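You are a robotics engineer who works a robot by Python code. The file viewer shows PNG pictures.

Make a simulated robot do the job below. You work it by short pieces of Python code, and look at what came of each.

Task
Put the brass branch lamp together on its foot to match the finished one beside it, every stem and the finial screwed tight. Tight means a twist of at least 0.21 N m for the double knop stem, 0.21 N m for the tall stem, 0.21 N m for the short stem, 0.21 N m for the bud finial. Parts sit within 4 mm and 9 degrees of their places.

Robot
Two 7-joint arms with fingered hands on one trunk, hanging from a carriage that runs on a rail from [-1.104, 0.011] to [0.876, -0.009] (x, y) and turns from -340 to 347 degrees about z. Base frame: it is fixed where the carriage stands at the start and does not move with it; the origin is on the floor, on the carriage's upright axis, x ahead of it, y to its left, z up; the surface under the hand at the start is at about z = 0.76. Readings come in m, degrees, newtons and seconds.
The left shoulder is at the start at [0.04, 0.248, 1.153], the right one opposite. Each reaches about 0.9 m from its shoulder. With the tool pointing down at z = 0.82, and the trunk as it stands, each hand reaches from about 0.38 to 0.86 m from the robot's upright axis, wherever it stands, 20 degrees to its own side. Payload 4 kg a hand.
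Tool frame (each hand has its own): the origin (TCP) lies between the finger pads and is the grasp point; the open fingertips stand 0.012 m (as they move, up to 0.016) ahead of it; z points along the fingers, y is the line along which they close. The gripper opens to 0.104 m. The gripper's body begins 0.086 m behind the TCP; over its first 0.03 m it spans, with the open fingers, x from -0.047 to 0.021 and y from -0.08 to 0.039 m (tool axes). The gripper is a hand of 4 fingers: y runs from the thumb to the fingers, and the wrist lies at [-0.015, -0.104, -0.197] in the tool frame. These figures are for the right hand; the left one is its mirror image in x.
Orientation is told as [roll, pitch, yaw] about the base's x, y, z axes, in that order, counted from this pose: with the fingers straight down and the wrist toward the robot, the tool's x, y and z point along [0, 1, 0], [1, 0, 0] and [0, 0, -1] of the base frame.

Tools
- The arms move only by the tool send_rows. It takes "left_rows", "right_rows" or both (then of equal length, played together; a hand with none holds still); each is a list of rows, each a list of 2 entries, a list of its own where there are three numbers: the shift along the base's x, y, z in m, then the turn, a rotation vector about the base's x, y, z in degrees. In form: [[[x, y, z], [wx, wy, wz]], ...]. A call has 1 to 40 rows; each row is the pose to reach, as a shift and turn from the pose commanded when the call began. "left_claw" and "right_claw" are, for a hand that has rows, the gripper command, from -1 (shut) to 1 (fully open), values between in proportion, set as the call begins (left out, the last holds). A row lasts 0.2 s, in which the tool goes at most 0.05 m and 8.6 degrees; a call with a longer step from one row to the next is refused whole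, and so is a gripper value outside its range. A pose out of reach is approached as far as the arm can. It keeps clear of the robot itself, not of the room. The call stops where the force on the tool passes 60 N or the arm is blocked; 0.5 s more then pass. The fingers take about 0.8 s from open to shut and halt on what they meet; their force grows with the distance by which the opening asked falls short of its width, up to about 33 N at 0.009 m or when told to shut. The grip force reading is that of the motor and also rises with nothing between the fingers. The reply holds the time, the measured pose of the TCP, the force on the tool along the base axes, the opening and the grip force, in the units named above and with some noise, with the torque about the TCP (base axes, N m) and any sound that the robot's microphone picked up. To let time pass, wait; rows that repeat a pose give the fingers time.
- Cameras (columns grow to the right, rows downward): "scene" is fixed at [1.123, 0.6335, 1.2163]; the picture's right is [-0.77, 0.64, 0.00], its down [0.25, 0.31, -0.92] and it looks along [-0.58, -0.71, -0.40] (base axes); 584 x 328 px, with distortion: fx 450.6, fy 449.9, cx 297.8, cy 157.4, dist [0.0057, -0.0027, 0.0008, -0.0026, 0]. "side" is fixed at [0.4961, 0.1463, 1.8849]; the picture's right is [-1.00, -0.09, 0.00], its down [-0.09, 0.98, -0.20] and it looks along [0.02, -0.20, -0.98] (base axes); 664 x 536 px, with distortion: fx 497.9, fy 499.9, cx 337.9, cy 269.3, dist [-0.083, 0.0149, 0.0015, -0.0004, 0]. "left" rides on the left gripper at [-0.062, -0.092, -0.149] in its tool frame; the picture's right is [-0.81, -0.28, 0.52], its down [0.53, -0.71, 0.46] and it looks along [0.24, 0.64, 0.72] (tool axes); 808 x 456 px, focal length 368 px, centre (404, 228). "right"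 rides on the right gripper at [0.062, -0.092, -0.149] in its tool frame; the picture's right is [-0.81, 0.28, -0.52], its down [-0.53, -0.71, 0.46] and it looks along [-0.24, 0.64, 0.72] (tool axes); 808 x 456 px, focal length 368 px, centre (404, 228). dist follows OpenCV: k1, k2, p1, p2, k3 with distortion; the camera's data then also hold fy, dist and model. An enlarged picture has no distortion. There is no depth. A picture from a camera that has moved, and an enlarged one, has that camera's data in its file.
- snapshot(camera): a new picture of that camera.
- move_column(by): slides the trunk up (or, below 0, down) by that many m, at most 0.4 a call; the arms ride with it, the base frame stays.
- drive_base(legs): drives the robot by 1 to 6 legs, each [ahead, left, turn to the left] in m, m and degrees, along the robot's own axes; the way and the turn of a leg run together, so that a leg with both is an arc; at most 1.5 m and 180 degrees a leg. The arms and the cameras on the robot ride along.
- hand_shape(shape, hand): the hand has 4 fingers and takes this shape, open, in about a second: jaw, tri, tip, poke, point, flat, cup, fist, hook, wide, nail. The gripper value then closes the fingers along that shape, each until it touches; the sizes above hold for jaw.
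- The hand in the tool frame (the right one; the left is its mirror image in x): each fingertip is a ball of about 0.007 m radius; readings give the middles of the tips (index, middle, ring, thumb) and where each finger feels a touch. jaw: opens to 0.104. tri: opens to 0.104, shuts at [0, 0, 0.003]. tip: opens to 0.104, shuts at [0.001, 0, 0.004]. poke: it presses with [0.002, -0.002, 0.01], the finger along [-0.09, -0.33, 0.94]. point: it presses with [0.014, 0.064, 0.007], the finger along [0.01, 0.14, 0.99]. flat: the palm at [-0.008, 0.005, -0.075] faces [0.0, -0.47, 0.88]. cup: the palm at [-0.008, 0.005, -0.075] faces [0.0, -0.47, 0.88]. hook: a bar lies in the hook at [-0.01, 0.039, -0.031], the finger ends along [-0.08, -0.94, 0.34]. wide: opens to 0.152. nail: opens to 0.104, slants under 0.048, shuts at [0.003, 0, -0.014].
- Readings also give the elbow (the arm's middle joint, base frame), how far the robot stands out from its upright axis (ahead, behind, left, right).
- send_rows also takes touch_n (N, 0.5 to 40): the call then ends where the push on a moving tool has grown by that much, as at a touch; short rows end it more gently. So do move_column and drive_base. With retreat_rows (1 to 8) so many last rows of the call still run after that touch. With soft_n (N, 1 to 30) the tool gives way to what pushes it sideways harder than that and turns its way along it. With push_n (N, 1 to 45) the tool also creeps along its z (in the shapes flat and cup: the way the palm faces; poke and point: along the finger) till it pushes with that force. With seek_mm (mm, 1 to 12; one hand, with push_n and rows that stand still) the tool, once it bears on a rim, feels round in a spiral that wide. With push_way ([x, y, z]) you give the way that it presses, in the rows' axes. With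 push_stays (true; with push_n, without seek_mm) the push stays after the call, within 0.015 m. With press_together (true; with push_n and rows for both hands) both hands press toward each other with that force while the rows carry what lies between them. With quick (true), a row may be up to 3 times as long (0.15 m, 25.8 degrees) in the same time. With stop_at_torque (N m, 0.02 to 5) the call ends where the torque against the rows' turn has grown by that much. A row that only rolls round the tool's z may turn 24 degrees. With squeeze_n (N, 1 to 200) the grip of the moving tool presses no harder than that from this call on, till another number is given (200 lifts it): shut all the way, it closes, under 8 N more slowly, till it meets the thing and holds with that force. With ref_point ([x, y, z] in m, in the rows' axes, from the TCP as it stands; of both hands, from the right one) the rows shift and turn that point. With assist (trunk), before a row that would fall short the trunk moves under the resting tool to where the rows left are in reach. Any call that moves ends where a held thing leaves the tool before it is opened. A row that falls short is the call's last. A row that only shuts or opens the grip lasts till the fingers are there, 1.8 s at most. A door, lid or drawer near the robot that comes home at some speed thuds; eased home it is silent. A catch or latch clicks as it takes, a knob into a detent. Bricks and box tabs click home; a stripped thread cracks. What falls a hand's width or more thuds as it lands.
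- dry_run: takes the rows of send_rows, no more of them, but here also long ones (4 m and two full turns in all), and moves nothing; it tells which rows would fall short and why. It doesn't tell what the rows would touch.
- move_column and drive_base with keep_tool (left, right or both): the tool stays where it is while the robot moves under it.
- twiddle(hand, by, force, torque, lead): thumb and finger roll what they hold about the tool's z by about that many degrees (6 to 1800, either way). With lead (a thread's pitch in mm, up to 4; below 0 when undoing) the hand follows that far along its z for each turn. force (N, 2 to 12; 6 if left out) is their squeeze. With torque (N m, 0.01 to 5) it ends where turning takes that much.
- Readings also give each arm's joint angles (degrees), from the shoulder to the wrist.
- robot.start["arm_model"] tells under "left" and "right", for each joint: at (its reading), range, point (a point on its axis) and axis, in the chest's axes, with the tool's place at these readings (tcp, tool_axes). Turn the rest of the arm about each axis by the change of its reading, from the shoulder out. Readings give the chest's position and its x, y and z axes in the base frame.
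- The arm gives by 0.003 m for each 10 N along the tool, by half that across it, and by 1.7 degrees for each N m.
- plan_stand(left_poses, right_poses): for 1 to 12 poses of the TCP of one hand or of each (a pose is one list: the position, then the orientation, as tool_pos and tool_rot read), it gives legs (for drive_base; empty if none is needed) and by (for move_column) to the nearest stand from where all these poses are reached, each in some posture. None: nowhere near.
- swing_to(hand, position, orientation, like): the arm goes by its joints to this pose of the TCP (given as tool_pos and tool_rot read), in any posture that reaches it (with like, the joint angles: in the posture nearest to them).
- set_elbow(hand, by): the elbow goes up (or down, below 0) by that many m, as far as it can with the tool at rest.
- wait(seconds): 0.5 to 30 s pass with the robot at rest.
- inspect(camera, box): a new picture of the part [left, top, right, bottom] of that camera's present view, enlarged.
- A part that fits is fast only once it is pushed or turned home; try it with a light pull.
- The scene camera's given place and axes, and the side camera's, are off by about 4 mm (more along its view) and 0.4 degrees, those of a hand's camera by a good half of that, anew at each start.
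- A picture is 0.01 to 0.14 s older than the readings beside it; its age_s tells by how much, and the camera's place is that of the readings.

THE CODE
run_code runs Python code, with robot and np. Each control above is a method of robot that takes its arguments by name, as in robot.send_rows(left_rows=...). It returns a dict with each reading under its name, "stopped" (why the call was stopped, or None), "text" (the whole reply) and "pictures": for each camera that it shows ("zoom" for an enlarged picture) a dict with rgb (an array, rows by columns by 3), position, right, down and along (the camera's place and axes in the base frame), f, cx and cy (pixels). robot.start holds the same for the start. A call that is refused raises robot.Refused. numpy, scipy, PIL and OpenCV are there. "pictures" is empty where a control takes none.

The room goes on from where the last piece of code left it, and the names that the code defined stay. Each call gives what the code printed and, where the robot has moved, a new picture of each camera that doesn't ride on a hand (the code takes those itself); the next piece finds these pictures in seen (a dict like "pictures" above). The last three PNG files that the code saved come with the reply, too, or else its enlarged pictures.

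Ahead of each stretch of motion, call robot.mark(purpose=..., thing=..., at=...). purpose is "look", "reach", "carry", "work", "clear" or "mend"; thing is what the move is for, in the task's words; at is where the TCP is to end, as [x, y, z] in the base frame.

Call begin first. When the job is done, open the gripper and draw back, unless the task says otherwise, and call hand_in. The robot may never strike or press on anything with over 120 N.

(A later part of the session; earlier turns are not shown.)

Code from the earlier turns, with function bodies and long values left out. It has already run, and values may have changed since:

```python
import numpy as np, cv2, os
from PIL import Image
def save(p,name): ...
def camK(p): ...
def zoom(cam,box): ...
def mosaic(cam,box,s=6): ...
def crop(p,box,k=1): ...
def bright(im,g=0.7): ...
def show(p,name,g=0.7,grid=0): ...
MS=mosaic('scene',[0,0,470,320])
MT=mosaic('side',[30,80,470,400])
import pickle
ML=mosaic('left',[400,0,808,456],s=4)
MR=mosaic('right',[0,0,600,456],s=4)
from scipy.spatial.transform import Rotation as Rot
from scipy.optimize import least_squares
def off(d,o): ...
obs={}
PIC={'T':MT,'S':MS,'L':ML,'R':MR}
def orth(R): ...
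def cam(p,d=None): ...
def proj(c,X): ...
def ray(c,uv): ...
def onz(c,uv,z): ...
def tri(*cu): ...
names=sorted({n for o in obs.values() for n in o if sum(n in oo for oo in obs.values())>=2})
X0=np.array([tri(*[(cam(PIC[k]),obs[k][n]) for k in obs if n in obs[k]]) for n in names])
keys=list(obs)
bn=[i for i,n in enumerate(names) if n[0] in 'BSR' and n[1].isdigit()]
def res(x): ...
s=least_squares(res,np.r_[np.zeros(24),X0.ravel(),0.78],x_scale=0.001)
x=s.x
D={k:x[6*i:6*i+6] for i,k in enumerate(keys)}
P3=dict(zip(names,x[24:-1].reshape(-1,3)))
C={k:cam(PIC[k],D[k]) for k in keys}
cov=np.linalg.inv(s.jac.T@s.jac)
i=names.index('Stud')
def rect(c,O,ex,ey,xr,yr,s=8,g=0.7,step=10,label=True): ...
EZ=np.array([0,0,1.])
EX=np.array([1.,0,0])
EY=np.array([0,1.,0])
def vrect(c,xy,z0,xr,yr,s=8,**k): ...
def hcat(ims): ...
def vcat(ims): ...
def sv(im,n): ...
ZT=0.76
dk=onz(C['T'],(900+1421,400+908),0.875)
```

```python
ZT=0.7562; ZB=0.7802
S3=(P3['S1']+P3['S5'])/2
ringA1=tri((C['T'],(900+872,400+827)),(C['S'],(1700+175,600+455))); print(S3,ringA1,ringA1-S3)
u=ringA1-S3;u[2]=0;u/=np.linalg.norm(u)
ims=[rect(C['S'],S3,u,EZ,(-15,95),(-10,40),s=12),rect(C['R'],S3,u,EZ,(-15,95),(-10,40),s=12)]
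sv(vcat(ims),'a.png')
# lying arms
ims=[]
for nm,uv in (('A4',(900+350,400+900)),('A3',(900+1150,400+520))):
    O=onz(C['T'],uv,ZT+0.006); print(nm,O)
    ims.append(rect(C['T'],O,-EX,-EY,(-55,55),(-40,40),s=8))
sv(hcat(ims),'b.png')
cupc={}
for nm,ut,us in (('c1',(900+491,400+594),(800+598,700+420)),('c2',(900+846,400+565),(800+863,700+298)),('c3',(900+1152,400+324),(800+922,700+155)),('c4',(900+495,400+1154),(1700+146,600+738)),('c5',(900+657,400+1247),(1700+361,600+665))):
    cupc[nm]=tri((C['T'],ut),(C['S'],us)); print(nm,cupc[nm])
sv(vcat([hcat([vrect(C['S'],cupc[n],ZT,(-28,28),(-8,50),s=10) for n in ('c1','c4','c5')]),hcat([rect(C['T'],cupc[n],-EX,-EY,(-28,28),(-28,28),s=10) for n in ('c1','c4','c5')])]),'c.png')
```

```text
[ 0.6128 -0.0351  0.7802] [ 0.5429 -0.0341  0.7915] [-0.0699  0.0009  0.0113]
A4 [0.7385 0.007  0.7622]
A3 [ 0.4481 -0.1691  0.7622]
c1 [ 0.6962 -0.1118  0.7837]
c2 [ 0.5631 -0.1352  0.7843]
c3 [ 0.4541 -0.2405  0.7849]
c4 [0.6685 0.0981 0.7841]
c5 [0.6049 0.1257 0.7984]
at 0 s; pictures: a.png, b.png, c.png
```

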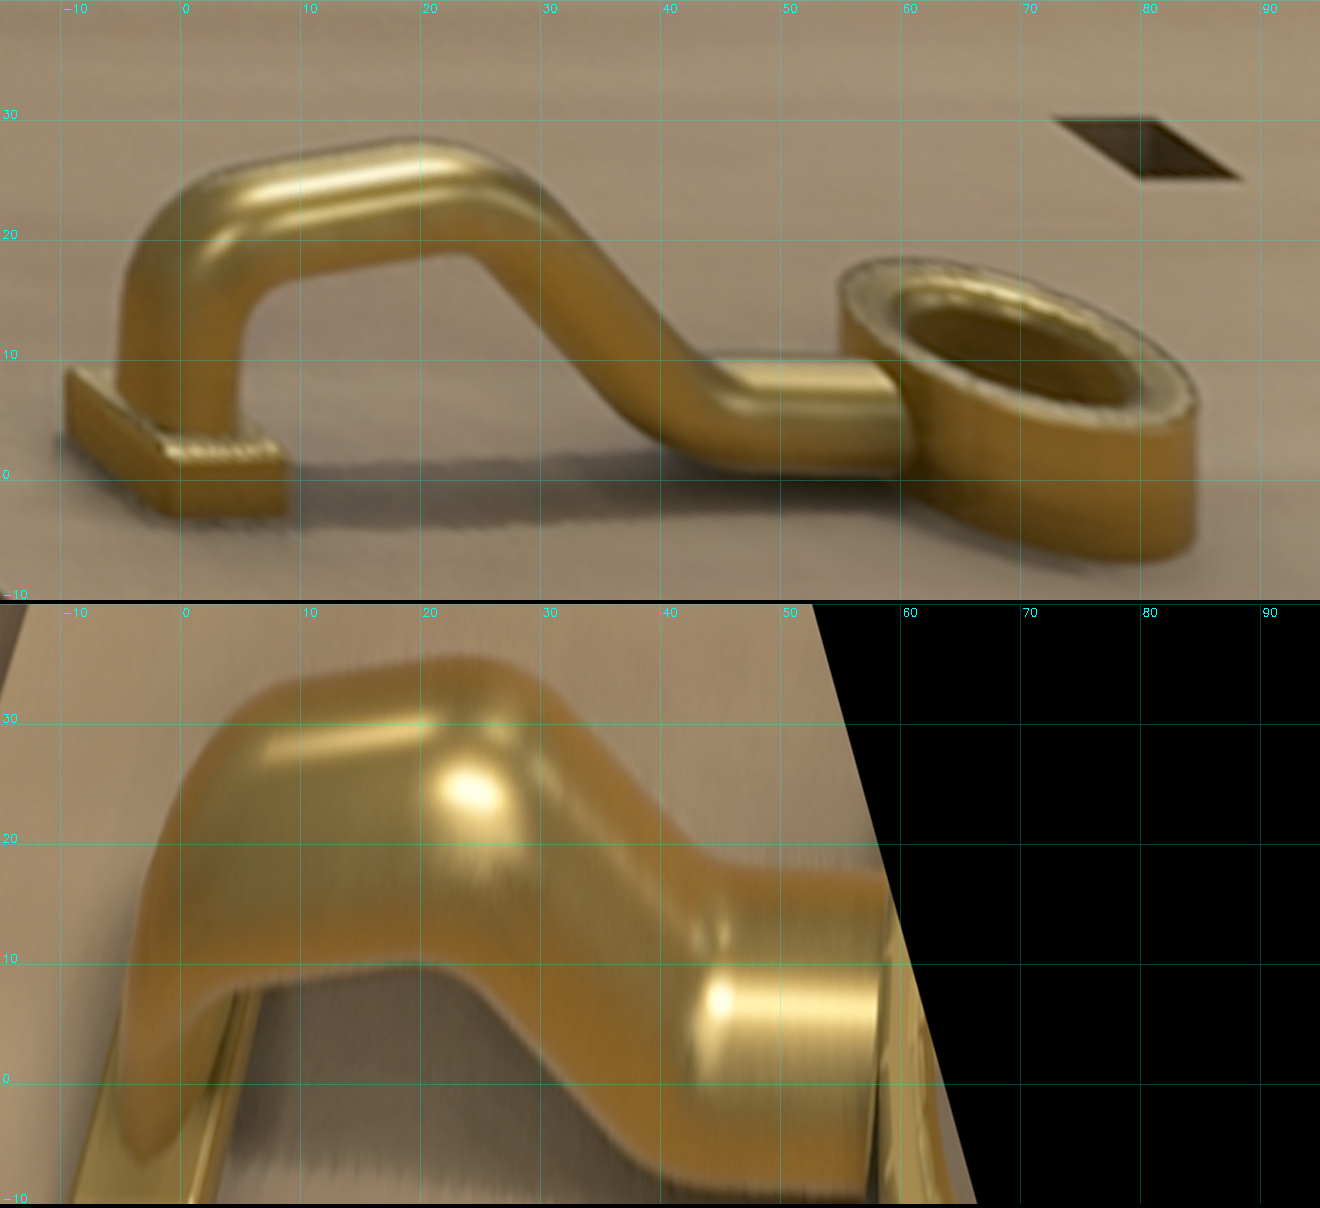

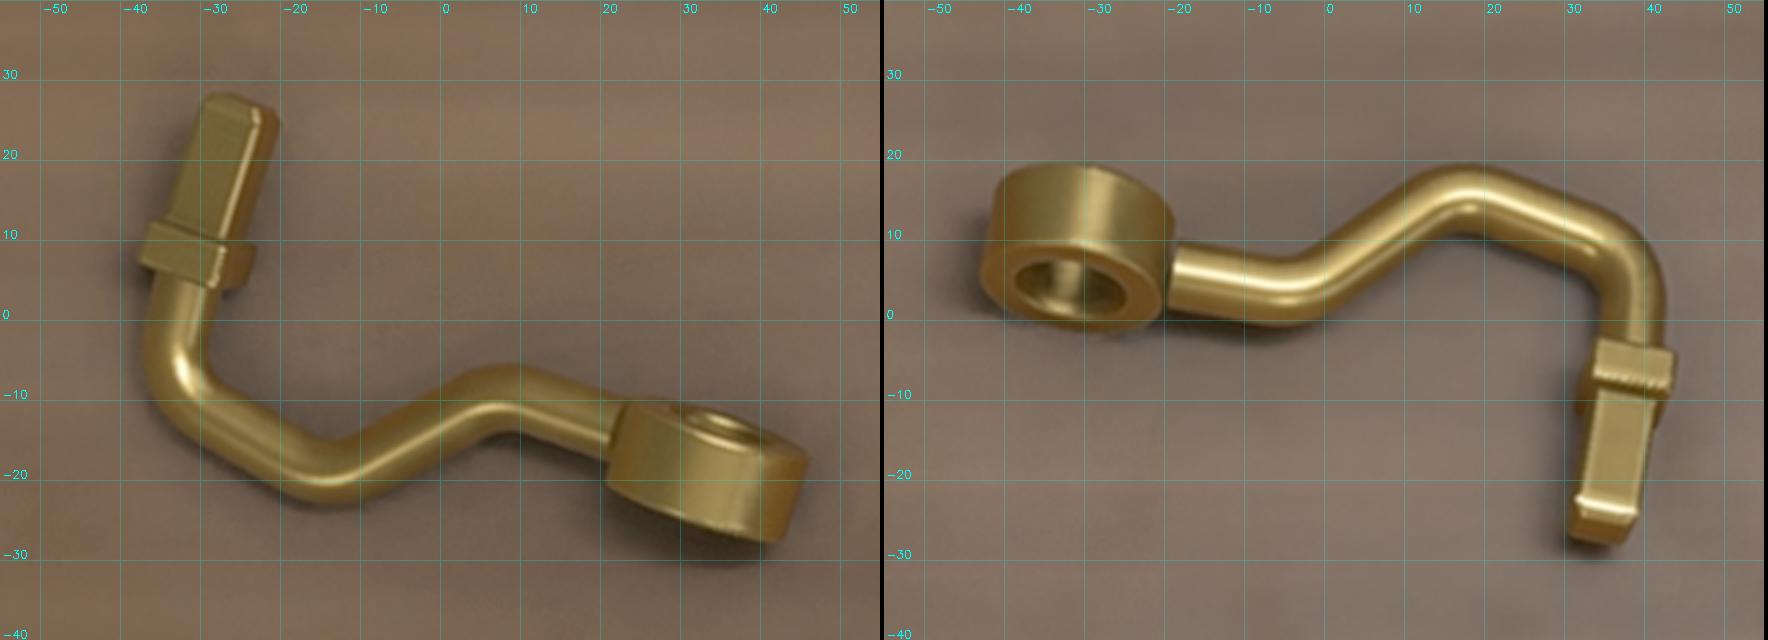

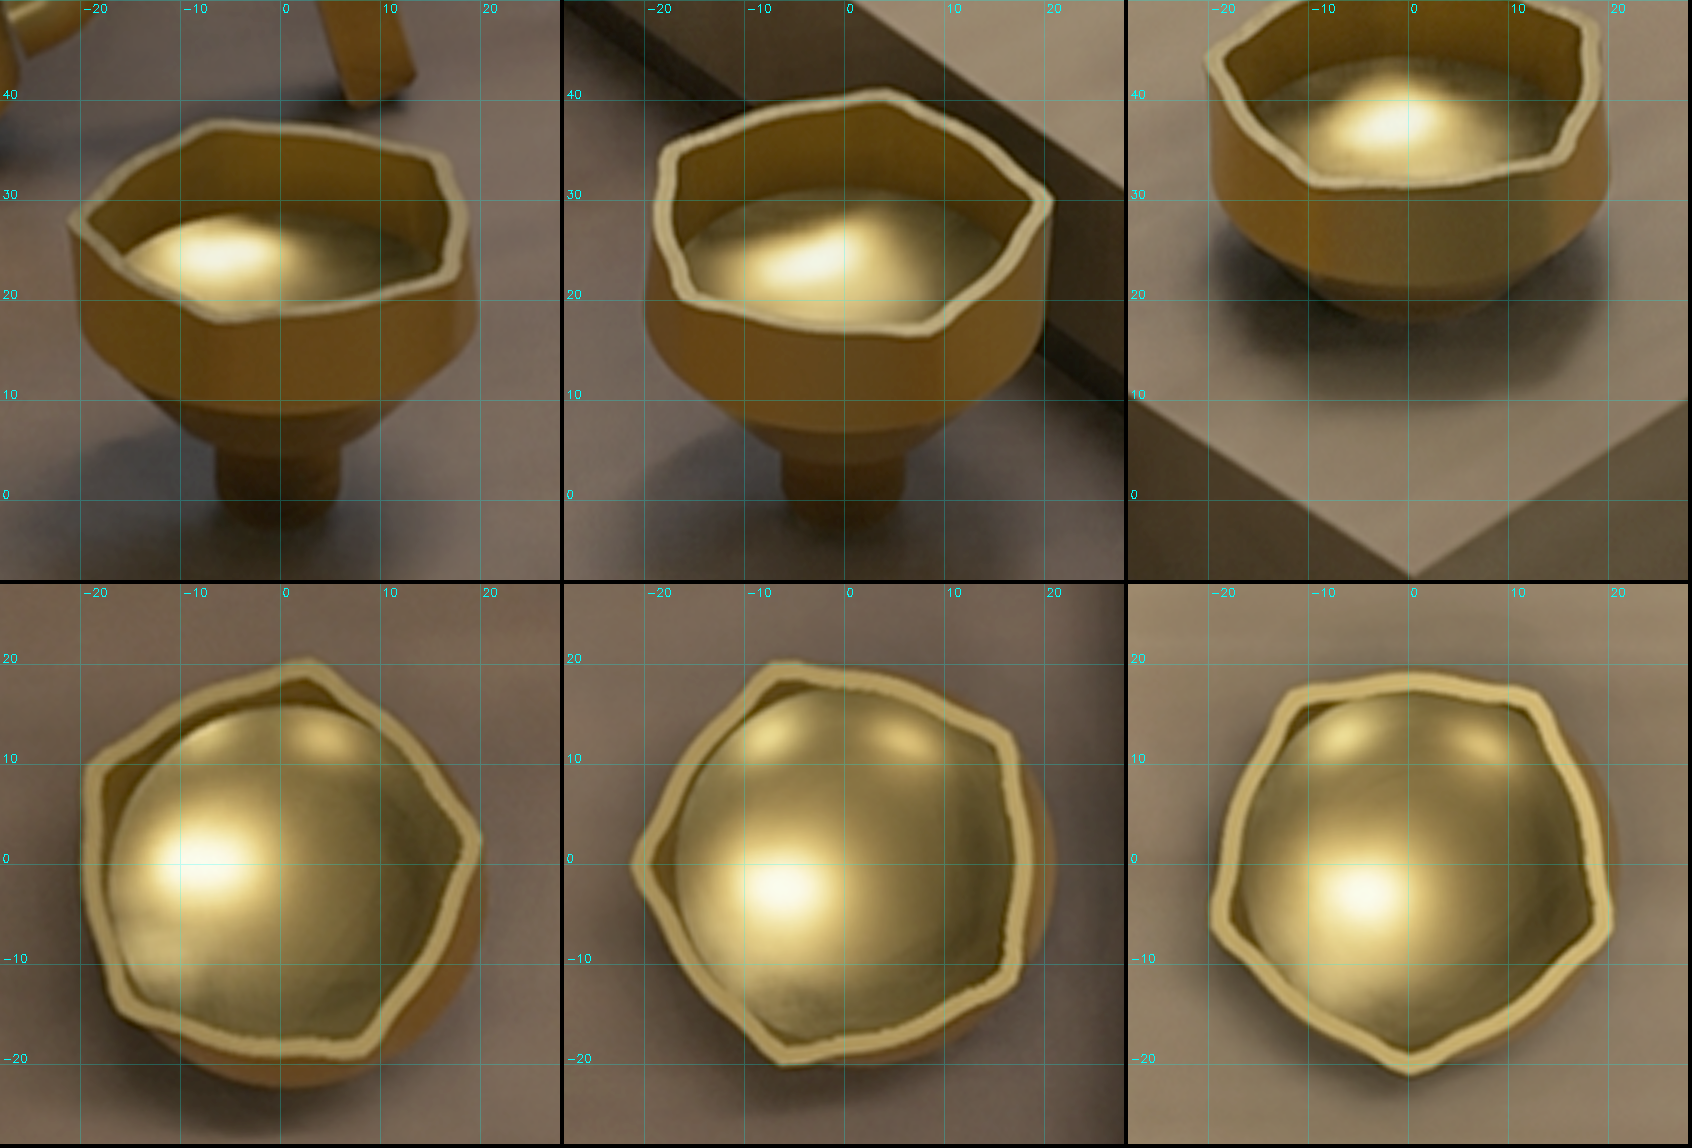

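```python
src=r'''
import numpy as np, cv2
from scipy.spatial.transform import Rotation as Rot
from scipy.optimize import least_squares
from scipy.ndimage import map_coordinates
def circ(r,z,n=40,c=(0,0)):
    a=np.linspace(0,2*np.pi,n,endpoint=False); return np.c_[c[0]+r*np.cos(a),c[1]+r*np.sin(a),np.full(n,z)]
def lathe(prof,c=(0,0),n=40):
    return [np.vstack([circ(*prof[i],n=n,c=c),circ(*prof[i+1],n=n,c=c)])/1000 for i in range(len(prof)-1)]
def box(x,y,z): return np.array([[a,b,c] for a in x for b in y for c in z])/1000.
def fib(n=200):
    i=np.arange(n)+.5; z=1-2*i/n; r=np.sqrt(1-z*z); t=np.pi*(1+5**.5)*i; return np.c_[r*np.cos(t),r*np.sin(t),z]
SPH=fib(300)
def capsule(a,b,r): return np.vstack([np.array(a)+r*SPH,np.array(b)+r*SPH])/1000
def arm_model(path,ur,rt=3.75,peg=(3.75,18.),col=(5,7,6),ring=(11.5,-0.5,11.5)):
    m=[capsule((path[i][0],0,path[i][1]),(path[i+1][0],0,path[i+1][1]),rt) for i in range(len(path)-1)]
    p,l=peg
    m.append(np.vstack([box((-p,p),(-p,p),(-l+1.5,0)),box((-p+1,p-1),(-p+1,p-1),(-l,-l))]))
    m.append(box((-col[0],col[0]),(-col[1],col[1]),(0,col[2])))
    m+=lathe([(ring[0],ring[1]),(ring[0],ring[2])],c=(ur,0))
    return m
def T4(R=np.eye(3),t=(0,0,0)):
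    T=np.eye(4);T[:3,:3]=R;T[:3,3]=t;return T
def ap(T,X): return np.asarray(X,float)@T[:3,:3].T+T[:3,3]
def rv(v): return Rot.from_rotvec(np.radians(np.asarray(v,float))).as_matrix()
def Rz(a): return rv([0,0,a])
def vr(R): return np.degrees(Rot.from_matrix(R).as_rotvec())
def _proj(c,X):
    Y=(np.asarray(X,float)-c['pos'])@c['R'].T
    return np.stack([c['f']*Y[...,0]/Y[...,2]+c['cx'],c['f']*Y[...,1]/Y[...,2]+c['cy']],-1)
def outline(c,model,T,ds=3,curves=()):
    H=[];out=[]
    for V in model:
        uv=_proj(c,ap(T,V)); idx=cv2.convexHull(uv.astype(np.float32),returnPoints=False)[:,0]
        h=uv[idx]; e=np.roll(h,-1,0)-h; L=np.linalg.norm(e,axis=1)+1e-9; n=np.c_[e[:,1],-e[:,0]]/L[:,None]
        if np.sum((h-h.mean(0))*n*L[:,None])<0: n=-n
        H.append((h,n,L,V[idx]))
    for i,(h,n,L,V) in enumerate(H):
        cs=np.r_[0,np.cumsum(L)]; s=np.arange(0,cs[-1],ds); k=np.clip(np.searchsorted(cs,s,'right')-1,0,len(L)-1); f=((s-cs[k])/L[k])[:,None]
        X=V[k]*(1-f)+np.roll(V,-1,0)[k]*f; uv=_proj(c,ap(T,X)); N=n[k]; keep=np.ones(len(s),bool)
        for j,(h2,n2,L2,_) in enumerate(H):
            if j!=i:
                g=L2>1e-3
                d=((uv+N*1.0)@n2[g].T-np.sum(h2[g]*n2[g],1)).max(1); keep&=d>0
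        out.append((X[keep],uv[keep],N[keep],np.ones(keep.sum())))
    for V in curves:
        V2=np.roll(V,-1,0); uv=_proj(c,ap(T,V)); e=_proj(c,ap(T,V2))-uv; L=np.linalg.norm(e,axis=1)+1e-9
        cs=np.r_[0,np.cumsum(L)]; s=np.arange(0,cs[-1],ds); k=np.clip(np.searchsorted(cs,s,'right')-1,0,len(L)-1); f=((s-cs[k])/L[k])[:,None]
        X=V[k]*(1-f)+V2[k]*f
        out.append((X,_proj(c,ap(T,X)),(np.c_[e[:,1],-e[:,0]]/L[:,None])[k],np.zeros(len(s))))
    return [np.concatenate([o[i] for o in out]) for i in range(4)]
def feats(c):
    if 'ft' not in c:
        im=cv2.GaussianBlur(c['rgb'].astype(np.float32),(0,0),1.0)
        s=im.sum(2)+12
        c['ft']=((im[...,1]-im[...,2])/s,np.log(s),(im[...,1]-im[...,0])/s)
    return c['ft']
def edges(c,model,T,rng,curves=(),wl=0.12,thr=0.006,ds=3):
    X,uv,N,sil=outline(c,model,T,ds=ds,curves=curves)
    h,w=c['rgb'].shape[:2]
    ok=(uv[:,0]>rng+3)&(uv[:,0]<w-rng-3)&(uv[:,1]>rng+3)&(uv[:,1]<h-rng-3)
    X,uv,N,sil=X[ok],uv[ok],N[ok],sil[ok]
    if len(X)==0: return X,uv,N,np.zeros(0)
    s=np.arange(-rng-1,rng+1.01,0.5); P=uv[:,None]+N[:,None]*s[None,:,None]
    ch,lu,_=feats(c)
    a=map_coordinates(ch,[P[...,1],P[...,0]],order=1); b=map_coordinates(lu,[P[...,1],P[...,0]],order=1)
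    ga=(a[:,:-4]-a[:,4:])/2; gb=np.abs(b[:,:-4]-b[:,4:])/2
    sc=np.where(sil[:,None]>0,np.where(ga>0,ga,-0.3*ga),0.5*np.abs(ga))+wl*gb
    s2=s[2:-2]; k=np.argmax(sc*np.exp(-0.5*(s2/(rng*0.9))**2),1); i=np.arange(len(k))
    kk=np.clip(k,1,len(s2)-2); y0,y1,y2=sc[i,kk-1],sc[i,kk],sc[i,kk+1]
    dd=np.clip(0.5*(y0-y2)/np.minimum(y0-2*y1+y2,-1e-9),-1,1)
    d=s2[kk]+0.5*dd; wt=np.clip(sc[i,k]/thr-0.5,0,1)
    # the part must be brass just inside
    inside=map_coordinates(ch,[(uv[:,1]+N[:,1]*(d-3)),(uv[:,0]+N[:,0]*(d-3))],order=1)
    wt*=(inside>0.05)|(sil==0)
    wt*=(k>0)&(k<len(s2)-1)
    if 'mask' in c: wt*=c['mask'][uv[:,1].astype(int),uv[:,0].astype(int)]
    return X,uv+N*d[:,None],N,wt
def fit(cams,model,T,dof=(0,1,2,3,4,5),rngs=(14,10,6,4,3,3),curves=(),prior=(0.01,10),verbose=True,piv=None,**kw):
    T=T.copy(); dof=list(dof); piv=np.mean(np.vstack(model),0) if piv is None else np.array(piv,float)
    def mv(T,x):
        d=np.zeros(6);d[dof]=x; p=ap(T,piv); R=rv(d[3:]); return T4(R@T[:3,:3],R@(T[:3,3]-p)+p+d[:3]/1000)
    pr=np.array([prior[0]*1000]*3+[prior[1]]*3)[dof]
    for rg in rngs:
        E=[edges(c,model,T,rg,curves,**kw) for c in cams]
        def res(x):
            T2=mv(T,x); return np.concatenate([np.sum((_proj(c,ap(T2,X))-uv)*N,1)*w for c,(X,uv,N,w) in zip(cams,E)]+[x/pr])
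        s=least_squares(res,np.zeros(len(dof)),loss='cauchy',f_scale=max(1.0,rg/4)); T=mv(T,s.x)
    if verbose:
        r=s.fun; o=0;txt=[]
        for X,uv,N,w in E:
            rr=r[o:o+len(w)];o+=len(w); g=w>0.5
            txt.append('%d/%d med %.2f'%(g.sum(),len(w),np.median(np.abs(rr[g])) if g.any() else -1))
        print('  fit',txt,'sd',np.round(2*np.sqrt(np.diag(np.linalg.inv(s.jac.T@s.jac))),2))
    return T
def overlay(c,model,T,curves=(),size=420,pad=25,g=0.7,extra=()):
    X,uv,N,_=outline(c,model,T,ds=4,curves=curves)
    lo=uv.min(0)-pad;hi=uv.max(0)+pad; m=(lo+hi)/2; r=(hi-lo).max()/2; k=size/(2*r)
    M=np.array([[k,0,size/2-k*m[0]],[0,k,size/2-k*m[1]]])
    im=cv2.warpAffine(c['rgb'],M,(size,size),flags=cv2.INTER_CUBIC); im=(255*(im/255.)**g).astype(np.uint8)
    for p in uv*k+M[:,2]: cv2.circle(im,(int(round(p[0]*8)),int(round(p[1]*8))),7,(255,0,255),-1,cv2.LINE_AA,3)
    for Q in extra:
        for p in _proj(c,Q).reshape(-1,2)*k+M[:,2]: cv2.circle(im,(int(round(p[0]*8)),int(round(p[1]*8))),7,(0,255,255),-1,cv2.LINE_AA,3)
    return im
'''
open('vis.py','w').write(src); exec(src)
LONGP=[(0,6),(0,17),(1.5,19.6),(4,21),(21,24),(24,23.2),(41,6.6),(44,5.5),(57,5.5)]
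LONG=arm_model(LONGP,70)
def armT(peg_tip,ring_c,hump,ur=70,hp=(22,24)):
    A=np.array([[0,0,-18],[ur,0,5.5],[hp[0],0,hp[1]]])/1000;B=np.array([peg_tip,ring_c,hump])
    R=Rot.align_vectors(B-B.mean(0),A-A.mean(0))[0].as_matrix(); return T4(R,B.mean(0)-R@A.mean(0))
def TS(ut,us,ot=(900,400),os_=(800,700)): return tri((C['T'],np.add(ut,ot)),(C['S'],np.add(us,os_)))
POSE={}
POSE['A1']=T4(Rz(179.3),S3)
POSE['A4']=armT(TS((294,826),(578,628)),TS((432,957),(811,627)),TS((308,947),(680,700)))
POSE['A3']=armT(TS((1235,594),(243,338),os_=(1700,600)),TS((1072,491),(69,351),os_=(1700,600)),TS((1198,487),(155,328),os_=(1700,600)))
ims=[]
for n,cs in (('A4','TSLR'),('A3','TS'),('A1','TSR')):
    POSE[n]=fit([C[k] for k in cs],LONG,POSE[n]); print(n,POSE[n][:3].T)
    ims+=[overlay(C[k],LONG,POSE[n],size=520) for k in cs]
sv(vcat([hcat(ims[:3]),hcat(ims[3:6]),hcat(ims[6:])]),'a.png')
```

```text
fit ['284/288 med 1.00', '325/327 med 1.00', '385/408 med 1.01', '426/442 med 1.00'] sd [0.06 0.05 0.08 0.28 0.16 0.11]
A4 [[-0.9345  0.3472  0.0787]
 [ 0.148   0.1777  0.9729]
 [ 0.3238  0.9208 -0.2175]
 [ 0.7674 -0.0036  0.7631]]
  fit ['279/280 med 0.98', '193/209 med 0.92'] sd [0.16 0.16 0.19 0.88 0.3  0.35]
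A3 [[ 0.9778 -0.1761  0.1139]
 [-0.1398 -0.1426  0.9799]
 [-0.1563 -0.974  -0.164 ]
 [ 0.4114 -0.1585  0.7608]]
  fit ['216/225 med 1.12', '230/280 med 0.88', '368/471 med 0.95'] sd [0.09 0.05 0.1  0.41 0.24 0.2 ]
A1 [[-0.9997  0.0213 -0.0125]
 [-0.0219 -0.9986  0.0488]
 [-0.0115  0.049   0.9987]
 [ 0.612  -0.0361  0.7804]]
at 0 s; pictures: a.png
```

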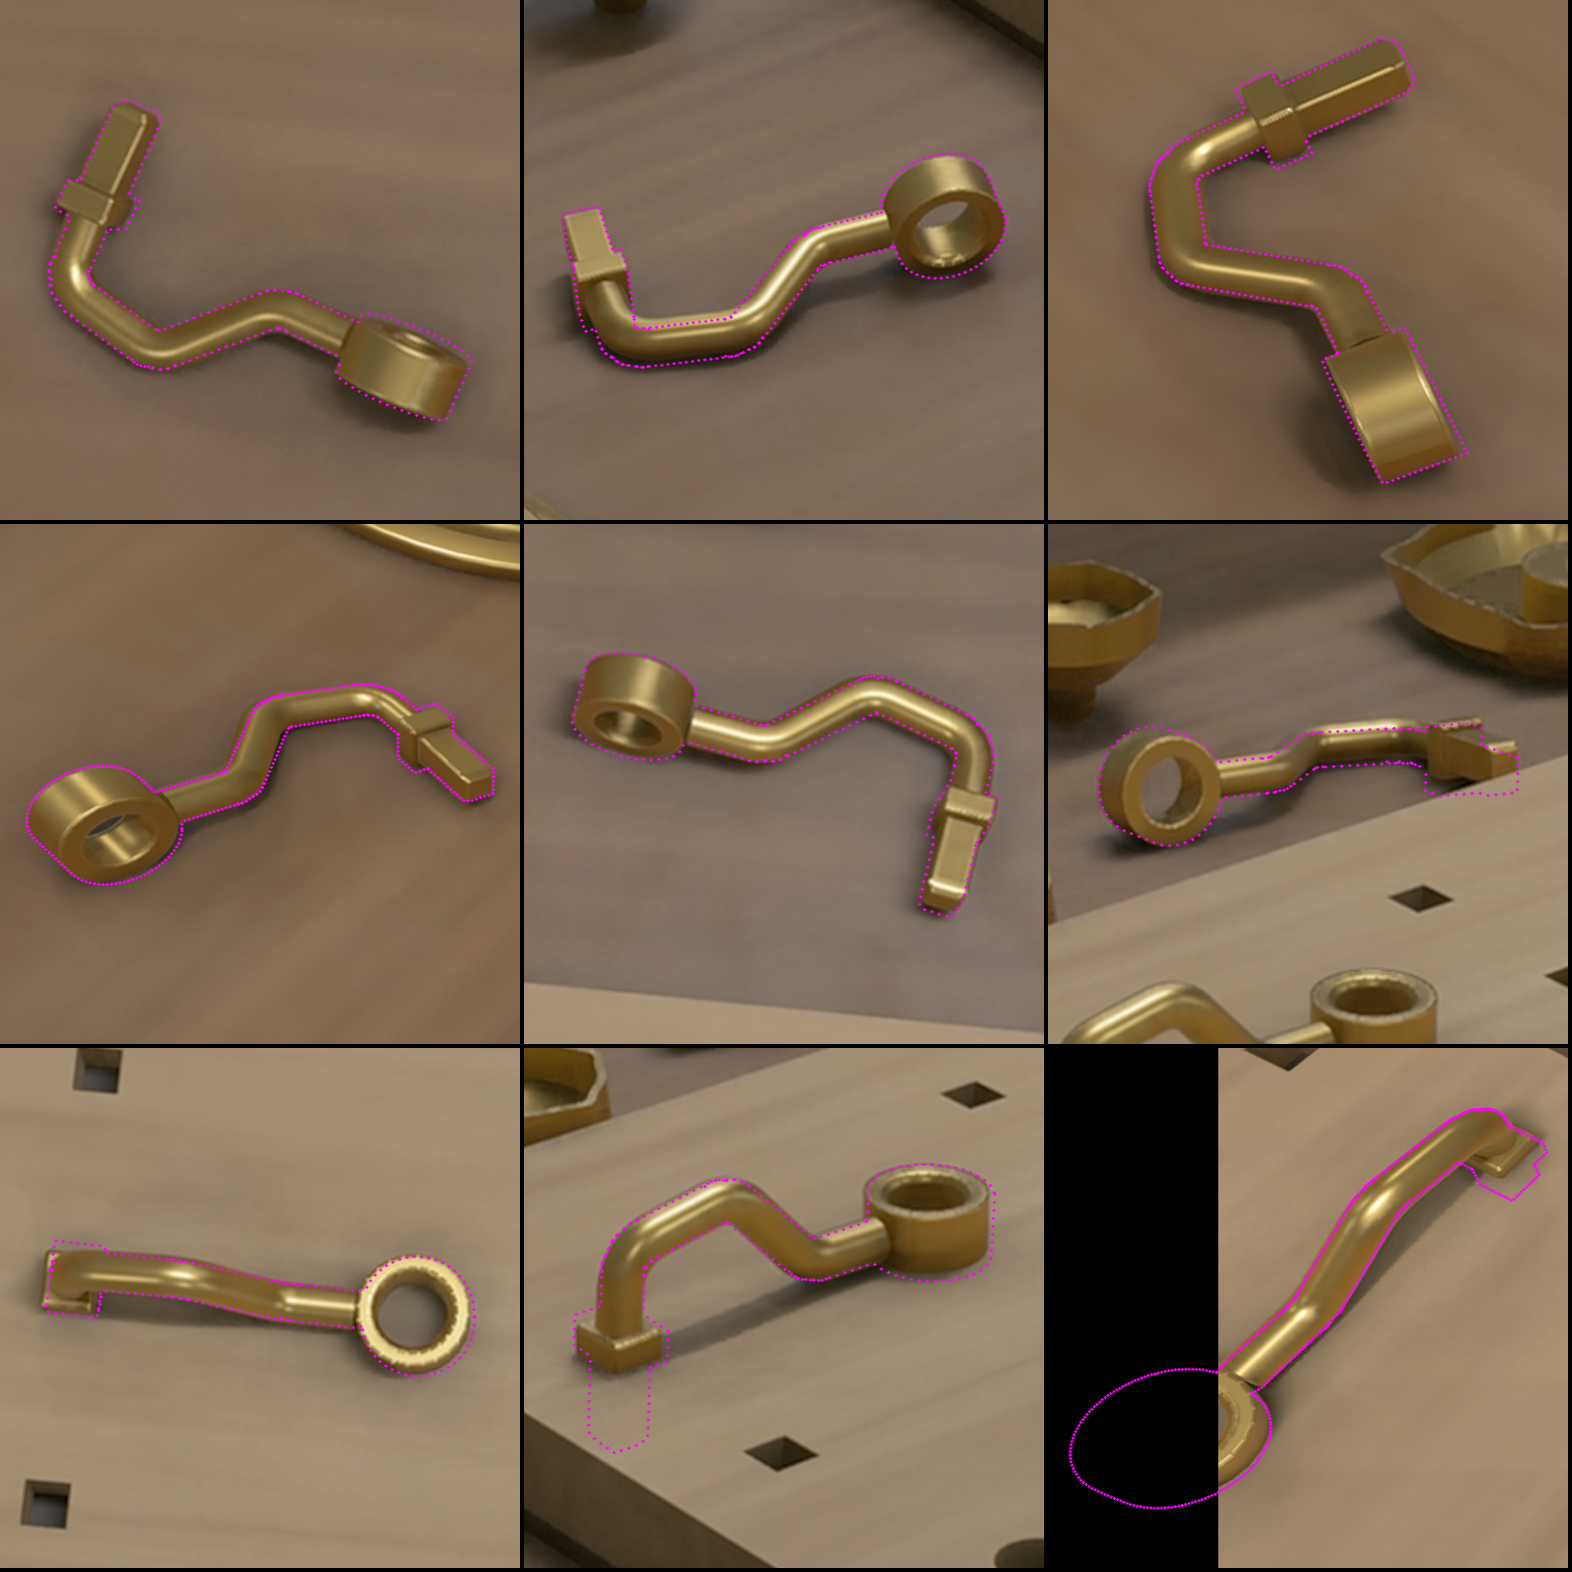

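```python
from scipy.spatial import cKDTree
def shapefit(gen,p0,items,iters=3,rg=5,sig=None):
    """items: list of (cams,T,gen-kwargs)"""
    p=np.array(p0,float); Ts=[it[1].copy() for it in items]; sig=np.ones(len(p)) if sig is None else np.array(sig)
    for it in range(iters):
        E=[[edges(c,gen(p,**kw),T,rg) for c in cams] for (cams,_,kw),T in zip(items,Ts)]
        def mv(T,d): return T4(rv(d[3:])@T[:3,:3],T[:3,3]+d[:3]/1000)
        def one(pp,i,d):
            cams,_,kw=items[i]; m=gen(pp,**kw); r=[]
            for c,(X,uv,N,w) in zip(cams,E[i]):
                _,u2,N2,_=outline(c,m,mv(Ts[i],d),ds=1); k=cKDTree(u2).query(uv)[1]
                r.append(np.sum((u2[k]-uv)*N2[k],1)*w)
            return np.concatenate(r)
        r0=[one(p,i,np.zeros(6)) for i in range(len(items))]; r=np.concatenate(r0); o=np.r_[0,np.cumsum([len(a) for a in r0])]
        J=np.zeros((len(r),len(p)+6*len(items)))
        for j in range(len(p)):
            e=np.zeros(len(p));e[j]=0.2; J[:,j]=(np.concatenate([one(p+e,i,np.zeros(6)) for i in range(len(items))])-r)/0.2
        for i in range(len(items)):
            for j in range(6):
                e=np.zeros(6);e[j]=0.2; J[o[i]:o[i+1],len(p)+6*i+j]=(one(p,i,e)-r0[i])/0.2
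        J=np.clip(J,-12,12)
        s=least_squares(lambda x:np.r_[r+J@x,(p+x[:len(p)]-p0)/sig,x[len(p):]/3],np.zeros(J.shape[1]),loss='cauchy')
        p=p+s.x[:len(p)]; Ts=[mv(T,s.x[len(p)+6*i:][:6]) for i,T in enumerate(Ts)]
        print(np.median(np.abs(r)),np.round(p,2))
    return p,Ts
def genL(p,nopeg=False):
    u1,w1,u2,w2,u3,w3,ur,rt,pg,pl_,c0,c1,c2,rr,r0,r1=p
    path=[(0,5),(0,w1-4),(1.2,w1-1.4),(u1,w1),(u2-1.5,w2),(u2+1.5,w2-0.8),(u3-1.5,w3+1.0),(u3+1.5,w3),(ur-12,w3)]
    m=arm_model(path,ur,rt,(pg,pl_),(c0,c1,c2),(rr,r0,r1))
    if nopeg: m.pop(-3)
    return m
pL,Ts=shapefit(genL,[4,21,22.5,24,42.5,5.5,70,3.5,3.75,18,5,6,5,11.2,0,11],[([C[k] for k in 'TSLR'],POSE['A4'],{}),([C[k] for k in 'TS'],POSE['A3'],{}),([C[k] for k in 'TSR'],POSE['A1'],dict(nopeg=True))],iters=4)
LONG=genL(pL)
for n,T in zip(('A4','A3','A1'),Ts): POSE[n]=T; print(n,T[:3].T)
A5=armT(TS((650,455),(625,383)),TS((524,397),(487,385)),TS((595,405),(577,303)),ur=42,hp=(11,24))
A6=armT(TS((1085,135),(746,174)),TS((1163,228),(857,165)),TS((1115,135),(788,103)),ur=42,hp=(11,24))
print(A5,A6)
sv(vcat([rect(C['S'],T[:3,3],T[:3,0],T[:3,2],(-20,65),(-25,35),s=9) for T in (A5,A6)]),'a.png')
```

```text
1.1577193438362838 [ 3.09 20.16 23.18 23.92 42.84  6.07 69.97  3.94  3.86 17.33  5.04  5.95  5.37 11.25  1.25 12.37]
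0.6722046136573107 [ 2.69 19.76 23.36 23.85 42.86  6.25 69.9   4.04  3.87 17.29  5.14  5.64  5.43 11.31  1.52 12.56]
0.5594978071406518 [ 2.94 19.64 23.4  23.94 42.9   6.37 69.92  4.03  3.87 17.27  5.2   5.62  5.52 11.31  1.7  12.71]
0.5571463043809778 [ 2.96 19.74 23.4  24.02 42.88  6.48 69.95  4.03  3.86 17.25  5.24  5.62  5.52 11.3   1.85 12.85]
A4 [[-0.9416  0.3282  0.0751]
 [ 0.1281  0.1427  0.9814]
 [ 0.3114  0.9338 -0.1764]
 [ 0.7673 -0.0036  0.7634]]
A3 [[ 0.9826 -0.1507  0.1081]
 [-0.131  -0.1508  0.9799]
 [-0.1314 -0.977  -0.1679]
 [ 0.4112 -0.1588  0.7612]]
A1 [[-0.9995  0.0099 -0.0306]
 [-0.01   -0.9999  0.0043]
 [-0.0305  0.0046  0.9995]
 [ 0.6128 -0.0351  0.7807]]
[[ 0.9248  0.3054  0.227   0.6505]
 [-0.2923  0.9521 -0.0898 -0.1811]
 [-0.2436  0.0167  0.9697  0.7726]
 [ 0.      0.      0.      1.    ]] [[-0.6317 -0.7575 -0.1645  0.4833]
 [ 0.7266 -0.6526  0.2148 -0.3235]
 [-0.2701  0.0161  0.9627  0.7728]
 [ 0.      0.      0.      1.    ]]
at 0 s; pictures: a.png
```

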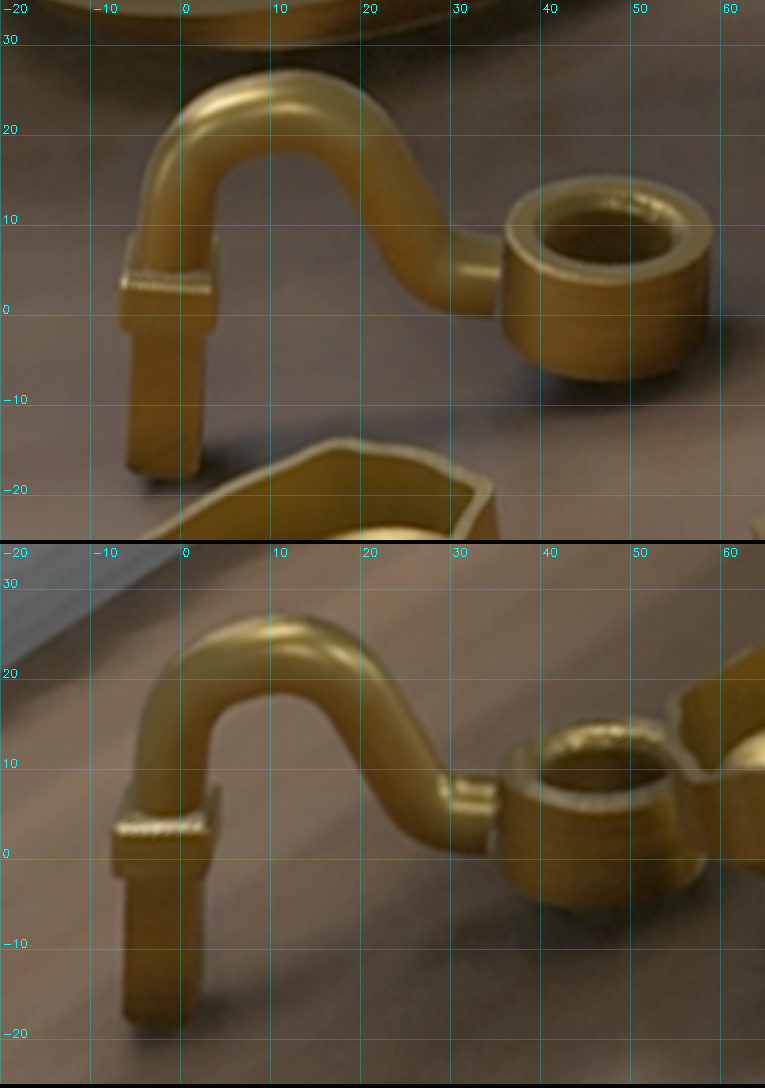

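```python
def genS(p):
    pts=p[:12].reshape(6,2); w3,ur=p[12:14]
    path=[(0,5),(0,14)]+[tuple(q) for q in pts]+[(ur-17.5,w3),(ur-12,w3)]
    return arm_model(path,ur,pL[7],(pL[8],pL[9]),tuple(pL[10:13]),(pL[13],pL[14],pL[15]))
pS=np.array([2.5,19.5,6.5,22,12,23,17,22,21.5,18.5,28,8.5,6.8,48.])
SHORT=genS(pS)
for T in (A5,A6):
    T[:3,3]+=-0.0015*T[:3,0]-0.001*T[:3,2]; T[:3,:3]=T[:3,:3]@rv([0,3,0])
A5=fit([C[k] for k in 'TSR'],SHORT,A5); A6=fit([C[k] for k in 'TS'],SHORT,A6)
pS,(POSE['A5'],POSE['A6'])=shapefit(genS,pS,[([C[k] for k in 'TSR'],A5,{}),([C[k] for k in 'TS'],A6,{})],iters=3)
SHORT=genS(pS)
A2=armT(onz(C['T'],(900+1378,400+660),ZT+0.001),TS((1570,691),(503,290),os_=(1700,600)),TS((1440,650),(425,252),os_=(1700,600)))
POSE['A2']=fit([C[k] for k in 'TS'],LONG,A2)
for n in ('A5','A6','A2'): print(n,POSE[n][:3].T, 'lowest',np.vstack([ap(POSE[n],v) for v in (LONG if n=='A2' else SHORT)])[:,2].min())
ims=[overlay(C[k],SHORT,POSE['A5'],size=400) for k in 'TSR']+[overlay(C[k],SHORT,POSE['A6'],size=400) for k in 'TS']+[overlay(C[k],LONG,POSE['A2'],size=400) for k in 'TS']
CUP=lathe([(5.4,-10),(6.25,-9),(6.25,0)])+[np.vstack(lathe([(9,0),(14.5,4),(20,9.5),(19,18.3)]))]
for n in cupc:
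    cs={'c1':'TSR','c2':'TR','c3':'TS','c4':'TSL','c5':'TSL'}[n]
    m=CUP if n!='c5' else CUP[2:]
    POSE[n]=fit([C[k] for k in cs],m,T4(t=cupc[n]-[0,0,0.0183]),dof=(0,1,2)); print(n,POSE[n][:3,3])
tip=onz(C['T'],(900+1499,400+1086),ZT+0.006); rim=onz(C['T'],(900+1575,400+1081),ZT+0.02); w=(rim-tip)/np.linalg.norm(rim-tip)
R=Rot.align_vectors([w],[EZ])[0].as_matrix()
POSE['c6']=fit([C['T']],CUP,T4(R,tip+0.01*w),dof=(0,1,3,4,5),prior=(0.01,20)); print(POSE['c6'][:3].T,np.vstack([ap(POSE['c6'],v) for v in CUP])[:,2].min(),ap(POSE['c6'],CUP[0])[:,2].min())
ims+=[overlay(C['S'],CUP,POSE['c4'],size=400),overlay(C['T'],CUP,POSE['c4'],size=400),overlay(C['T'],CUP,POSE['c6'],size=400),overlay(C['S'],CUP,POSE['c6'],size=400)]
sv(vcat([hcat(ims[:4]),hcat(ims[4:8]),hcat(ims[8:])]),'a.png')
```

```text
fit ['200/200 med 0.64', '248/249 med 0.69', '279/280 med 0.48'] sd [0.11 0.06 0.12 0.2  0.28 0.14]
  fit ['194/194 med 0.37', '211/213 med 0.59'] sd [0.11 0.16 0.17 0.51 0.42 0.41]
0.46771302614146526 [ 2.3  19.49  6.42 22.27 11.86 23.55 17.09 22.32 21.02 18.42 27.87  8.58  6.92 48.02]
0.41212064021661626 [ 2.27 19.58  6.39 22.34 11.9  23.62 17.13 22.36 21.07 18.27 27.86  8.59  6.94 48.03]
0.41000005010742757 [ 2.3  19.59  6.43 22.37 11.98 23.63 17.14 22.37 21.03 18.23 27.84  8.63  6.92 48.05]
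  fit ['236/237 med 0.35', '159/229 med 0.78'] sd [0.17 0.1  0.22 0.52 0.35 0.26]
A5 [[ 0.892  -0.3034 -0.335 ]
 [ 0.3212  0.947  -0.0026]
 [ 0.3181 -0.1053  0.9422]
 [ 0.6498 -0.1803  0.7738]] lowest 0.7556387453370926
A6 [[-0.6433  0.6934 -0.3247]
 [-0.7324 -0.6809 -0.0031]
 [-0.2232  0.2358  0.9458]
 [ 0.4846 -0.3241  0.773 ]] lowest 0.7555079837083424
A2 [[-0.9666  0.0718 -0.2459]
 [-0.0728 -0.9973 -0.0051]
 [-0.2456  0.0129  0.9693]
 [ 0.3535 -0.1207  0.774 ]] lowest 0.7558001284067587
  fit ['105/111 med 1.00', '127/129 med 1.15', '172/177 med 0.47'] sd [0.09 0.07 0.17]
c1 [ 0.6967 -0.111   0.7661]
  fit ['92/110 med 1.16', '202/243 med 0.63'] sd [0.07 0.05 0.56]
c2 [ 0.5644 -0.1344  0.7609]
  fit ['106/109 med 0.70', '100/102 med 0.80'] sd [0.16 0.2  0.26]
c3 [ 0.4541 -0.2405  0.7662]
  fit ['115/115 med 0.90', '149/151 med 0.88', '182/184 med 0.70'] sd [0.07 0.07 0.13]
c4 [0.6684 0.0981 0.7665]
  fit ['114/117 med 0.68', '120/123 med 0.98', '207/215 med 0.91'] sd [0.06 0.08 0.18]
c5 [0.6046 0.1257 0.7796]
  fit ['119/119 med 0.51'] sd [0.14 0.17 8.88 1.69 6.3 ]
[[ 0.5688  0.0257  0.8221]
 [-0.1327  0.9893  0.0609]
 [-0.8117 -0.1437  0.5661]
 [ 0.2909  0.0367  0.7668]] 0.755781885563003 0.7566130780492513
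at 0 s; pictures: a.png
```

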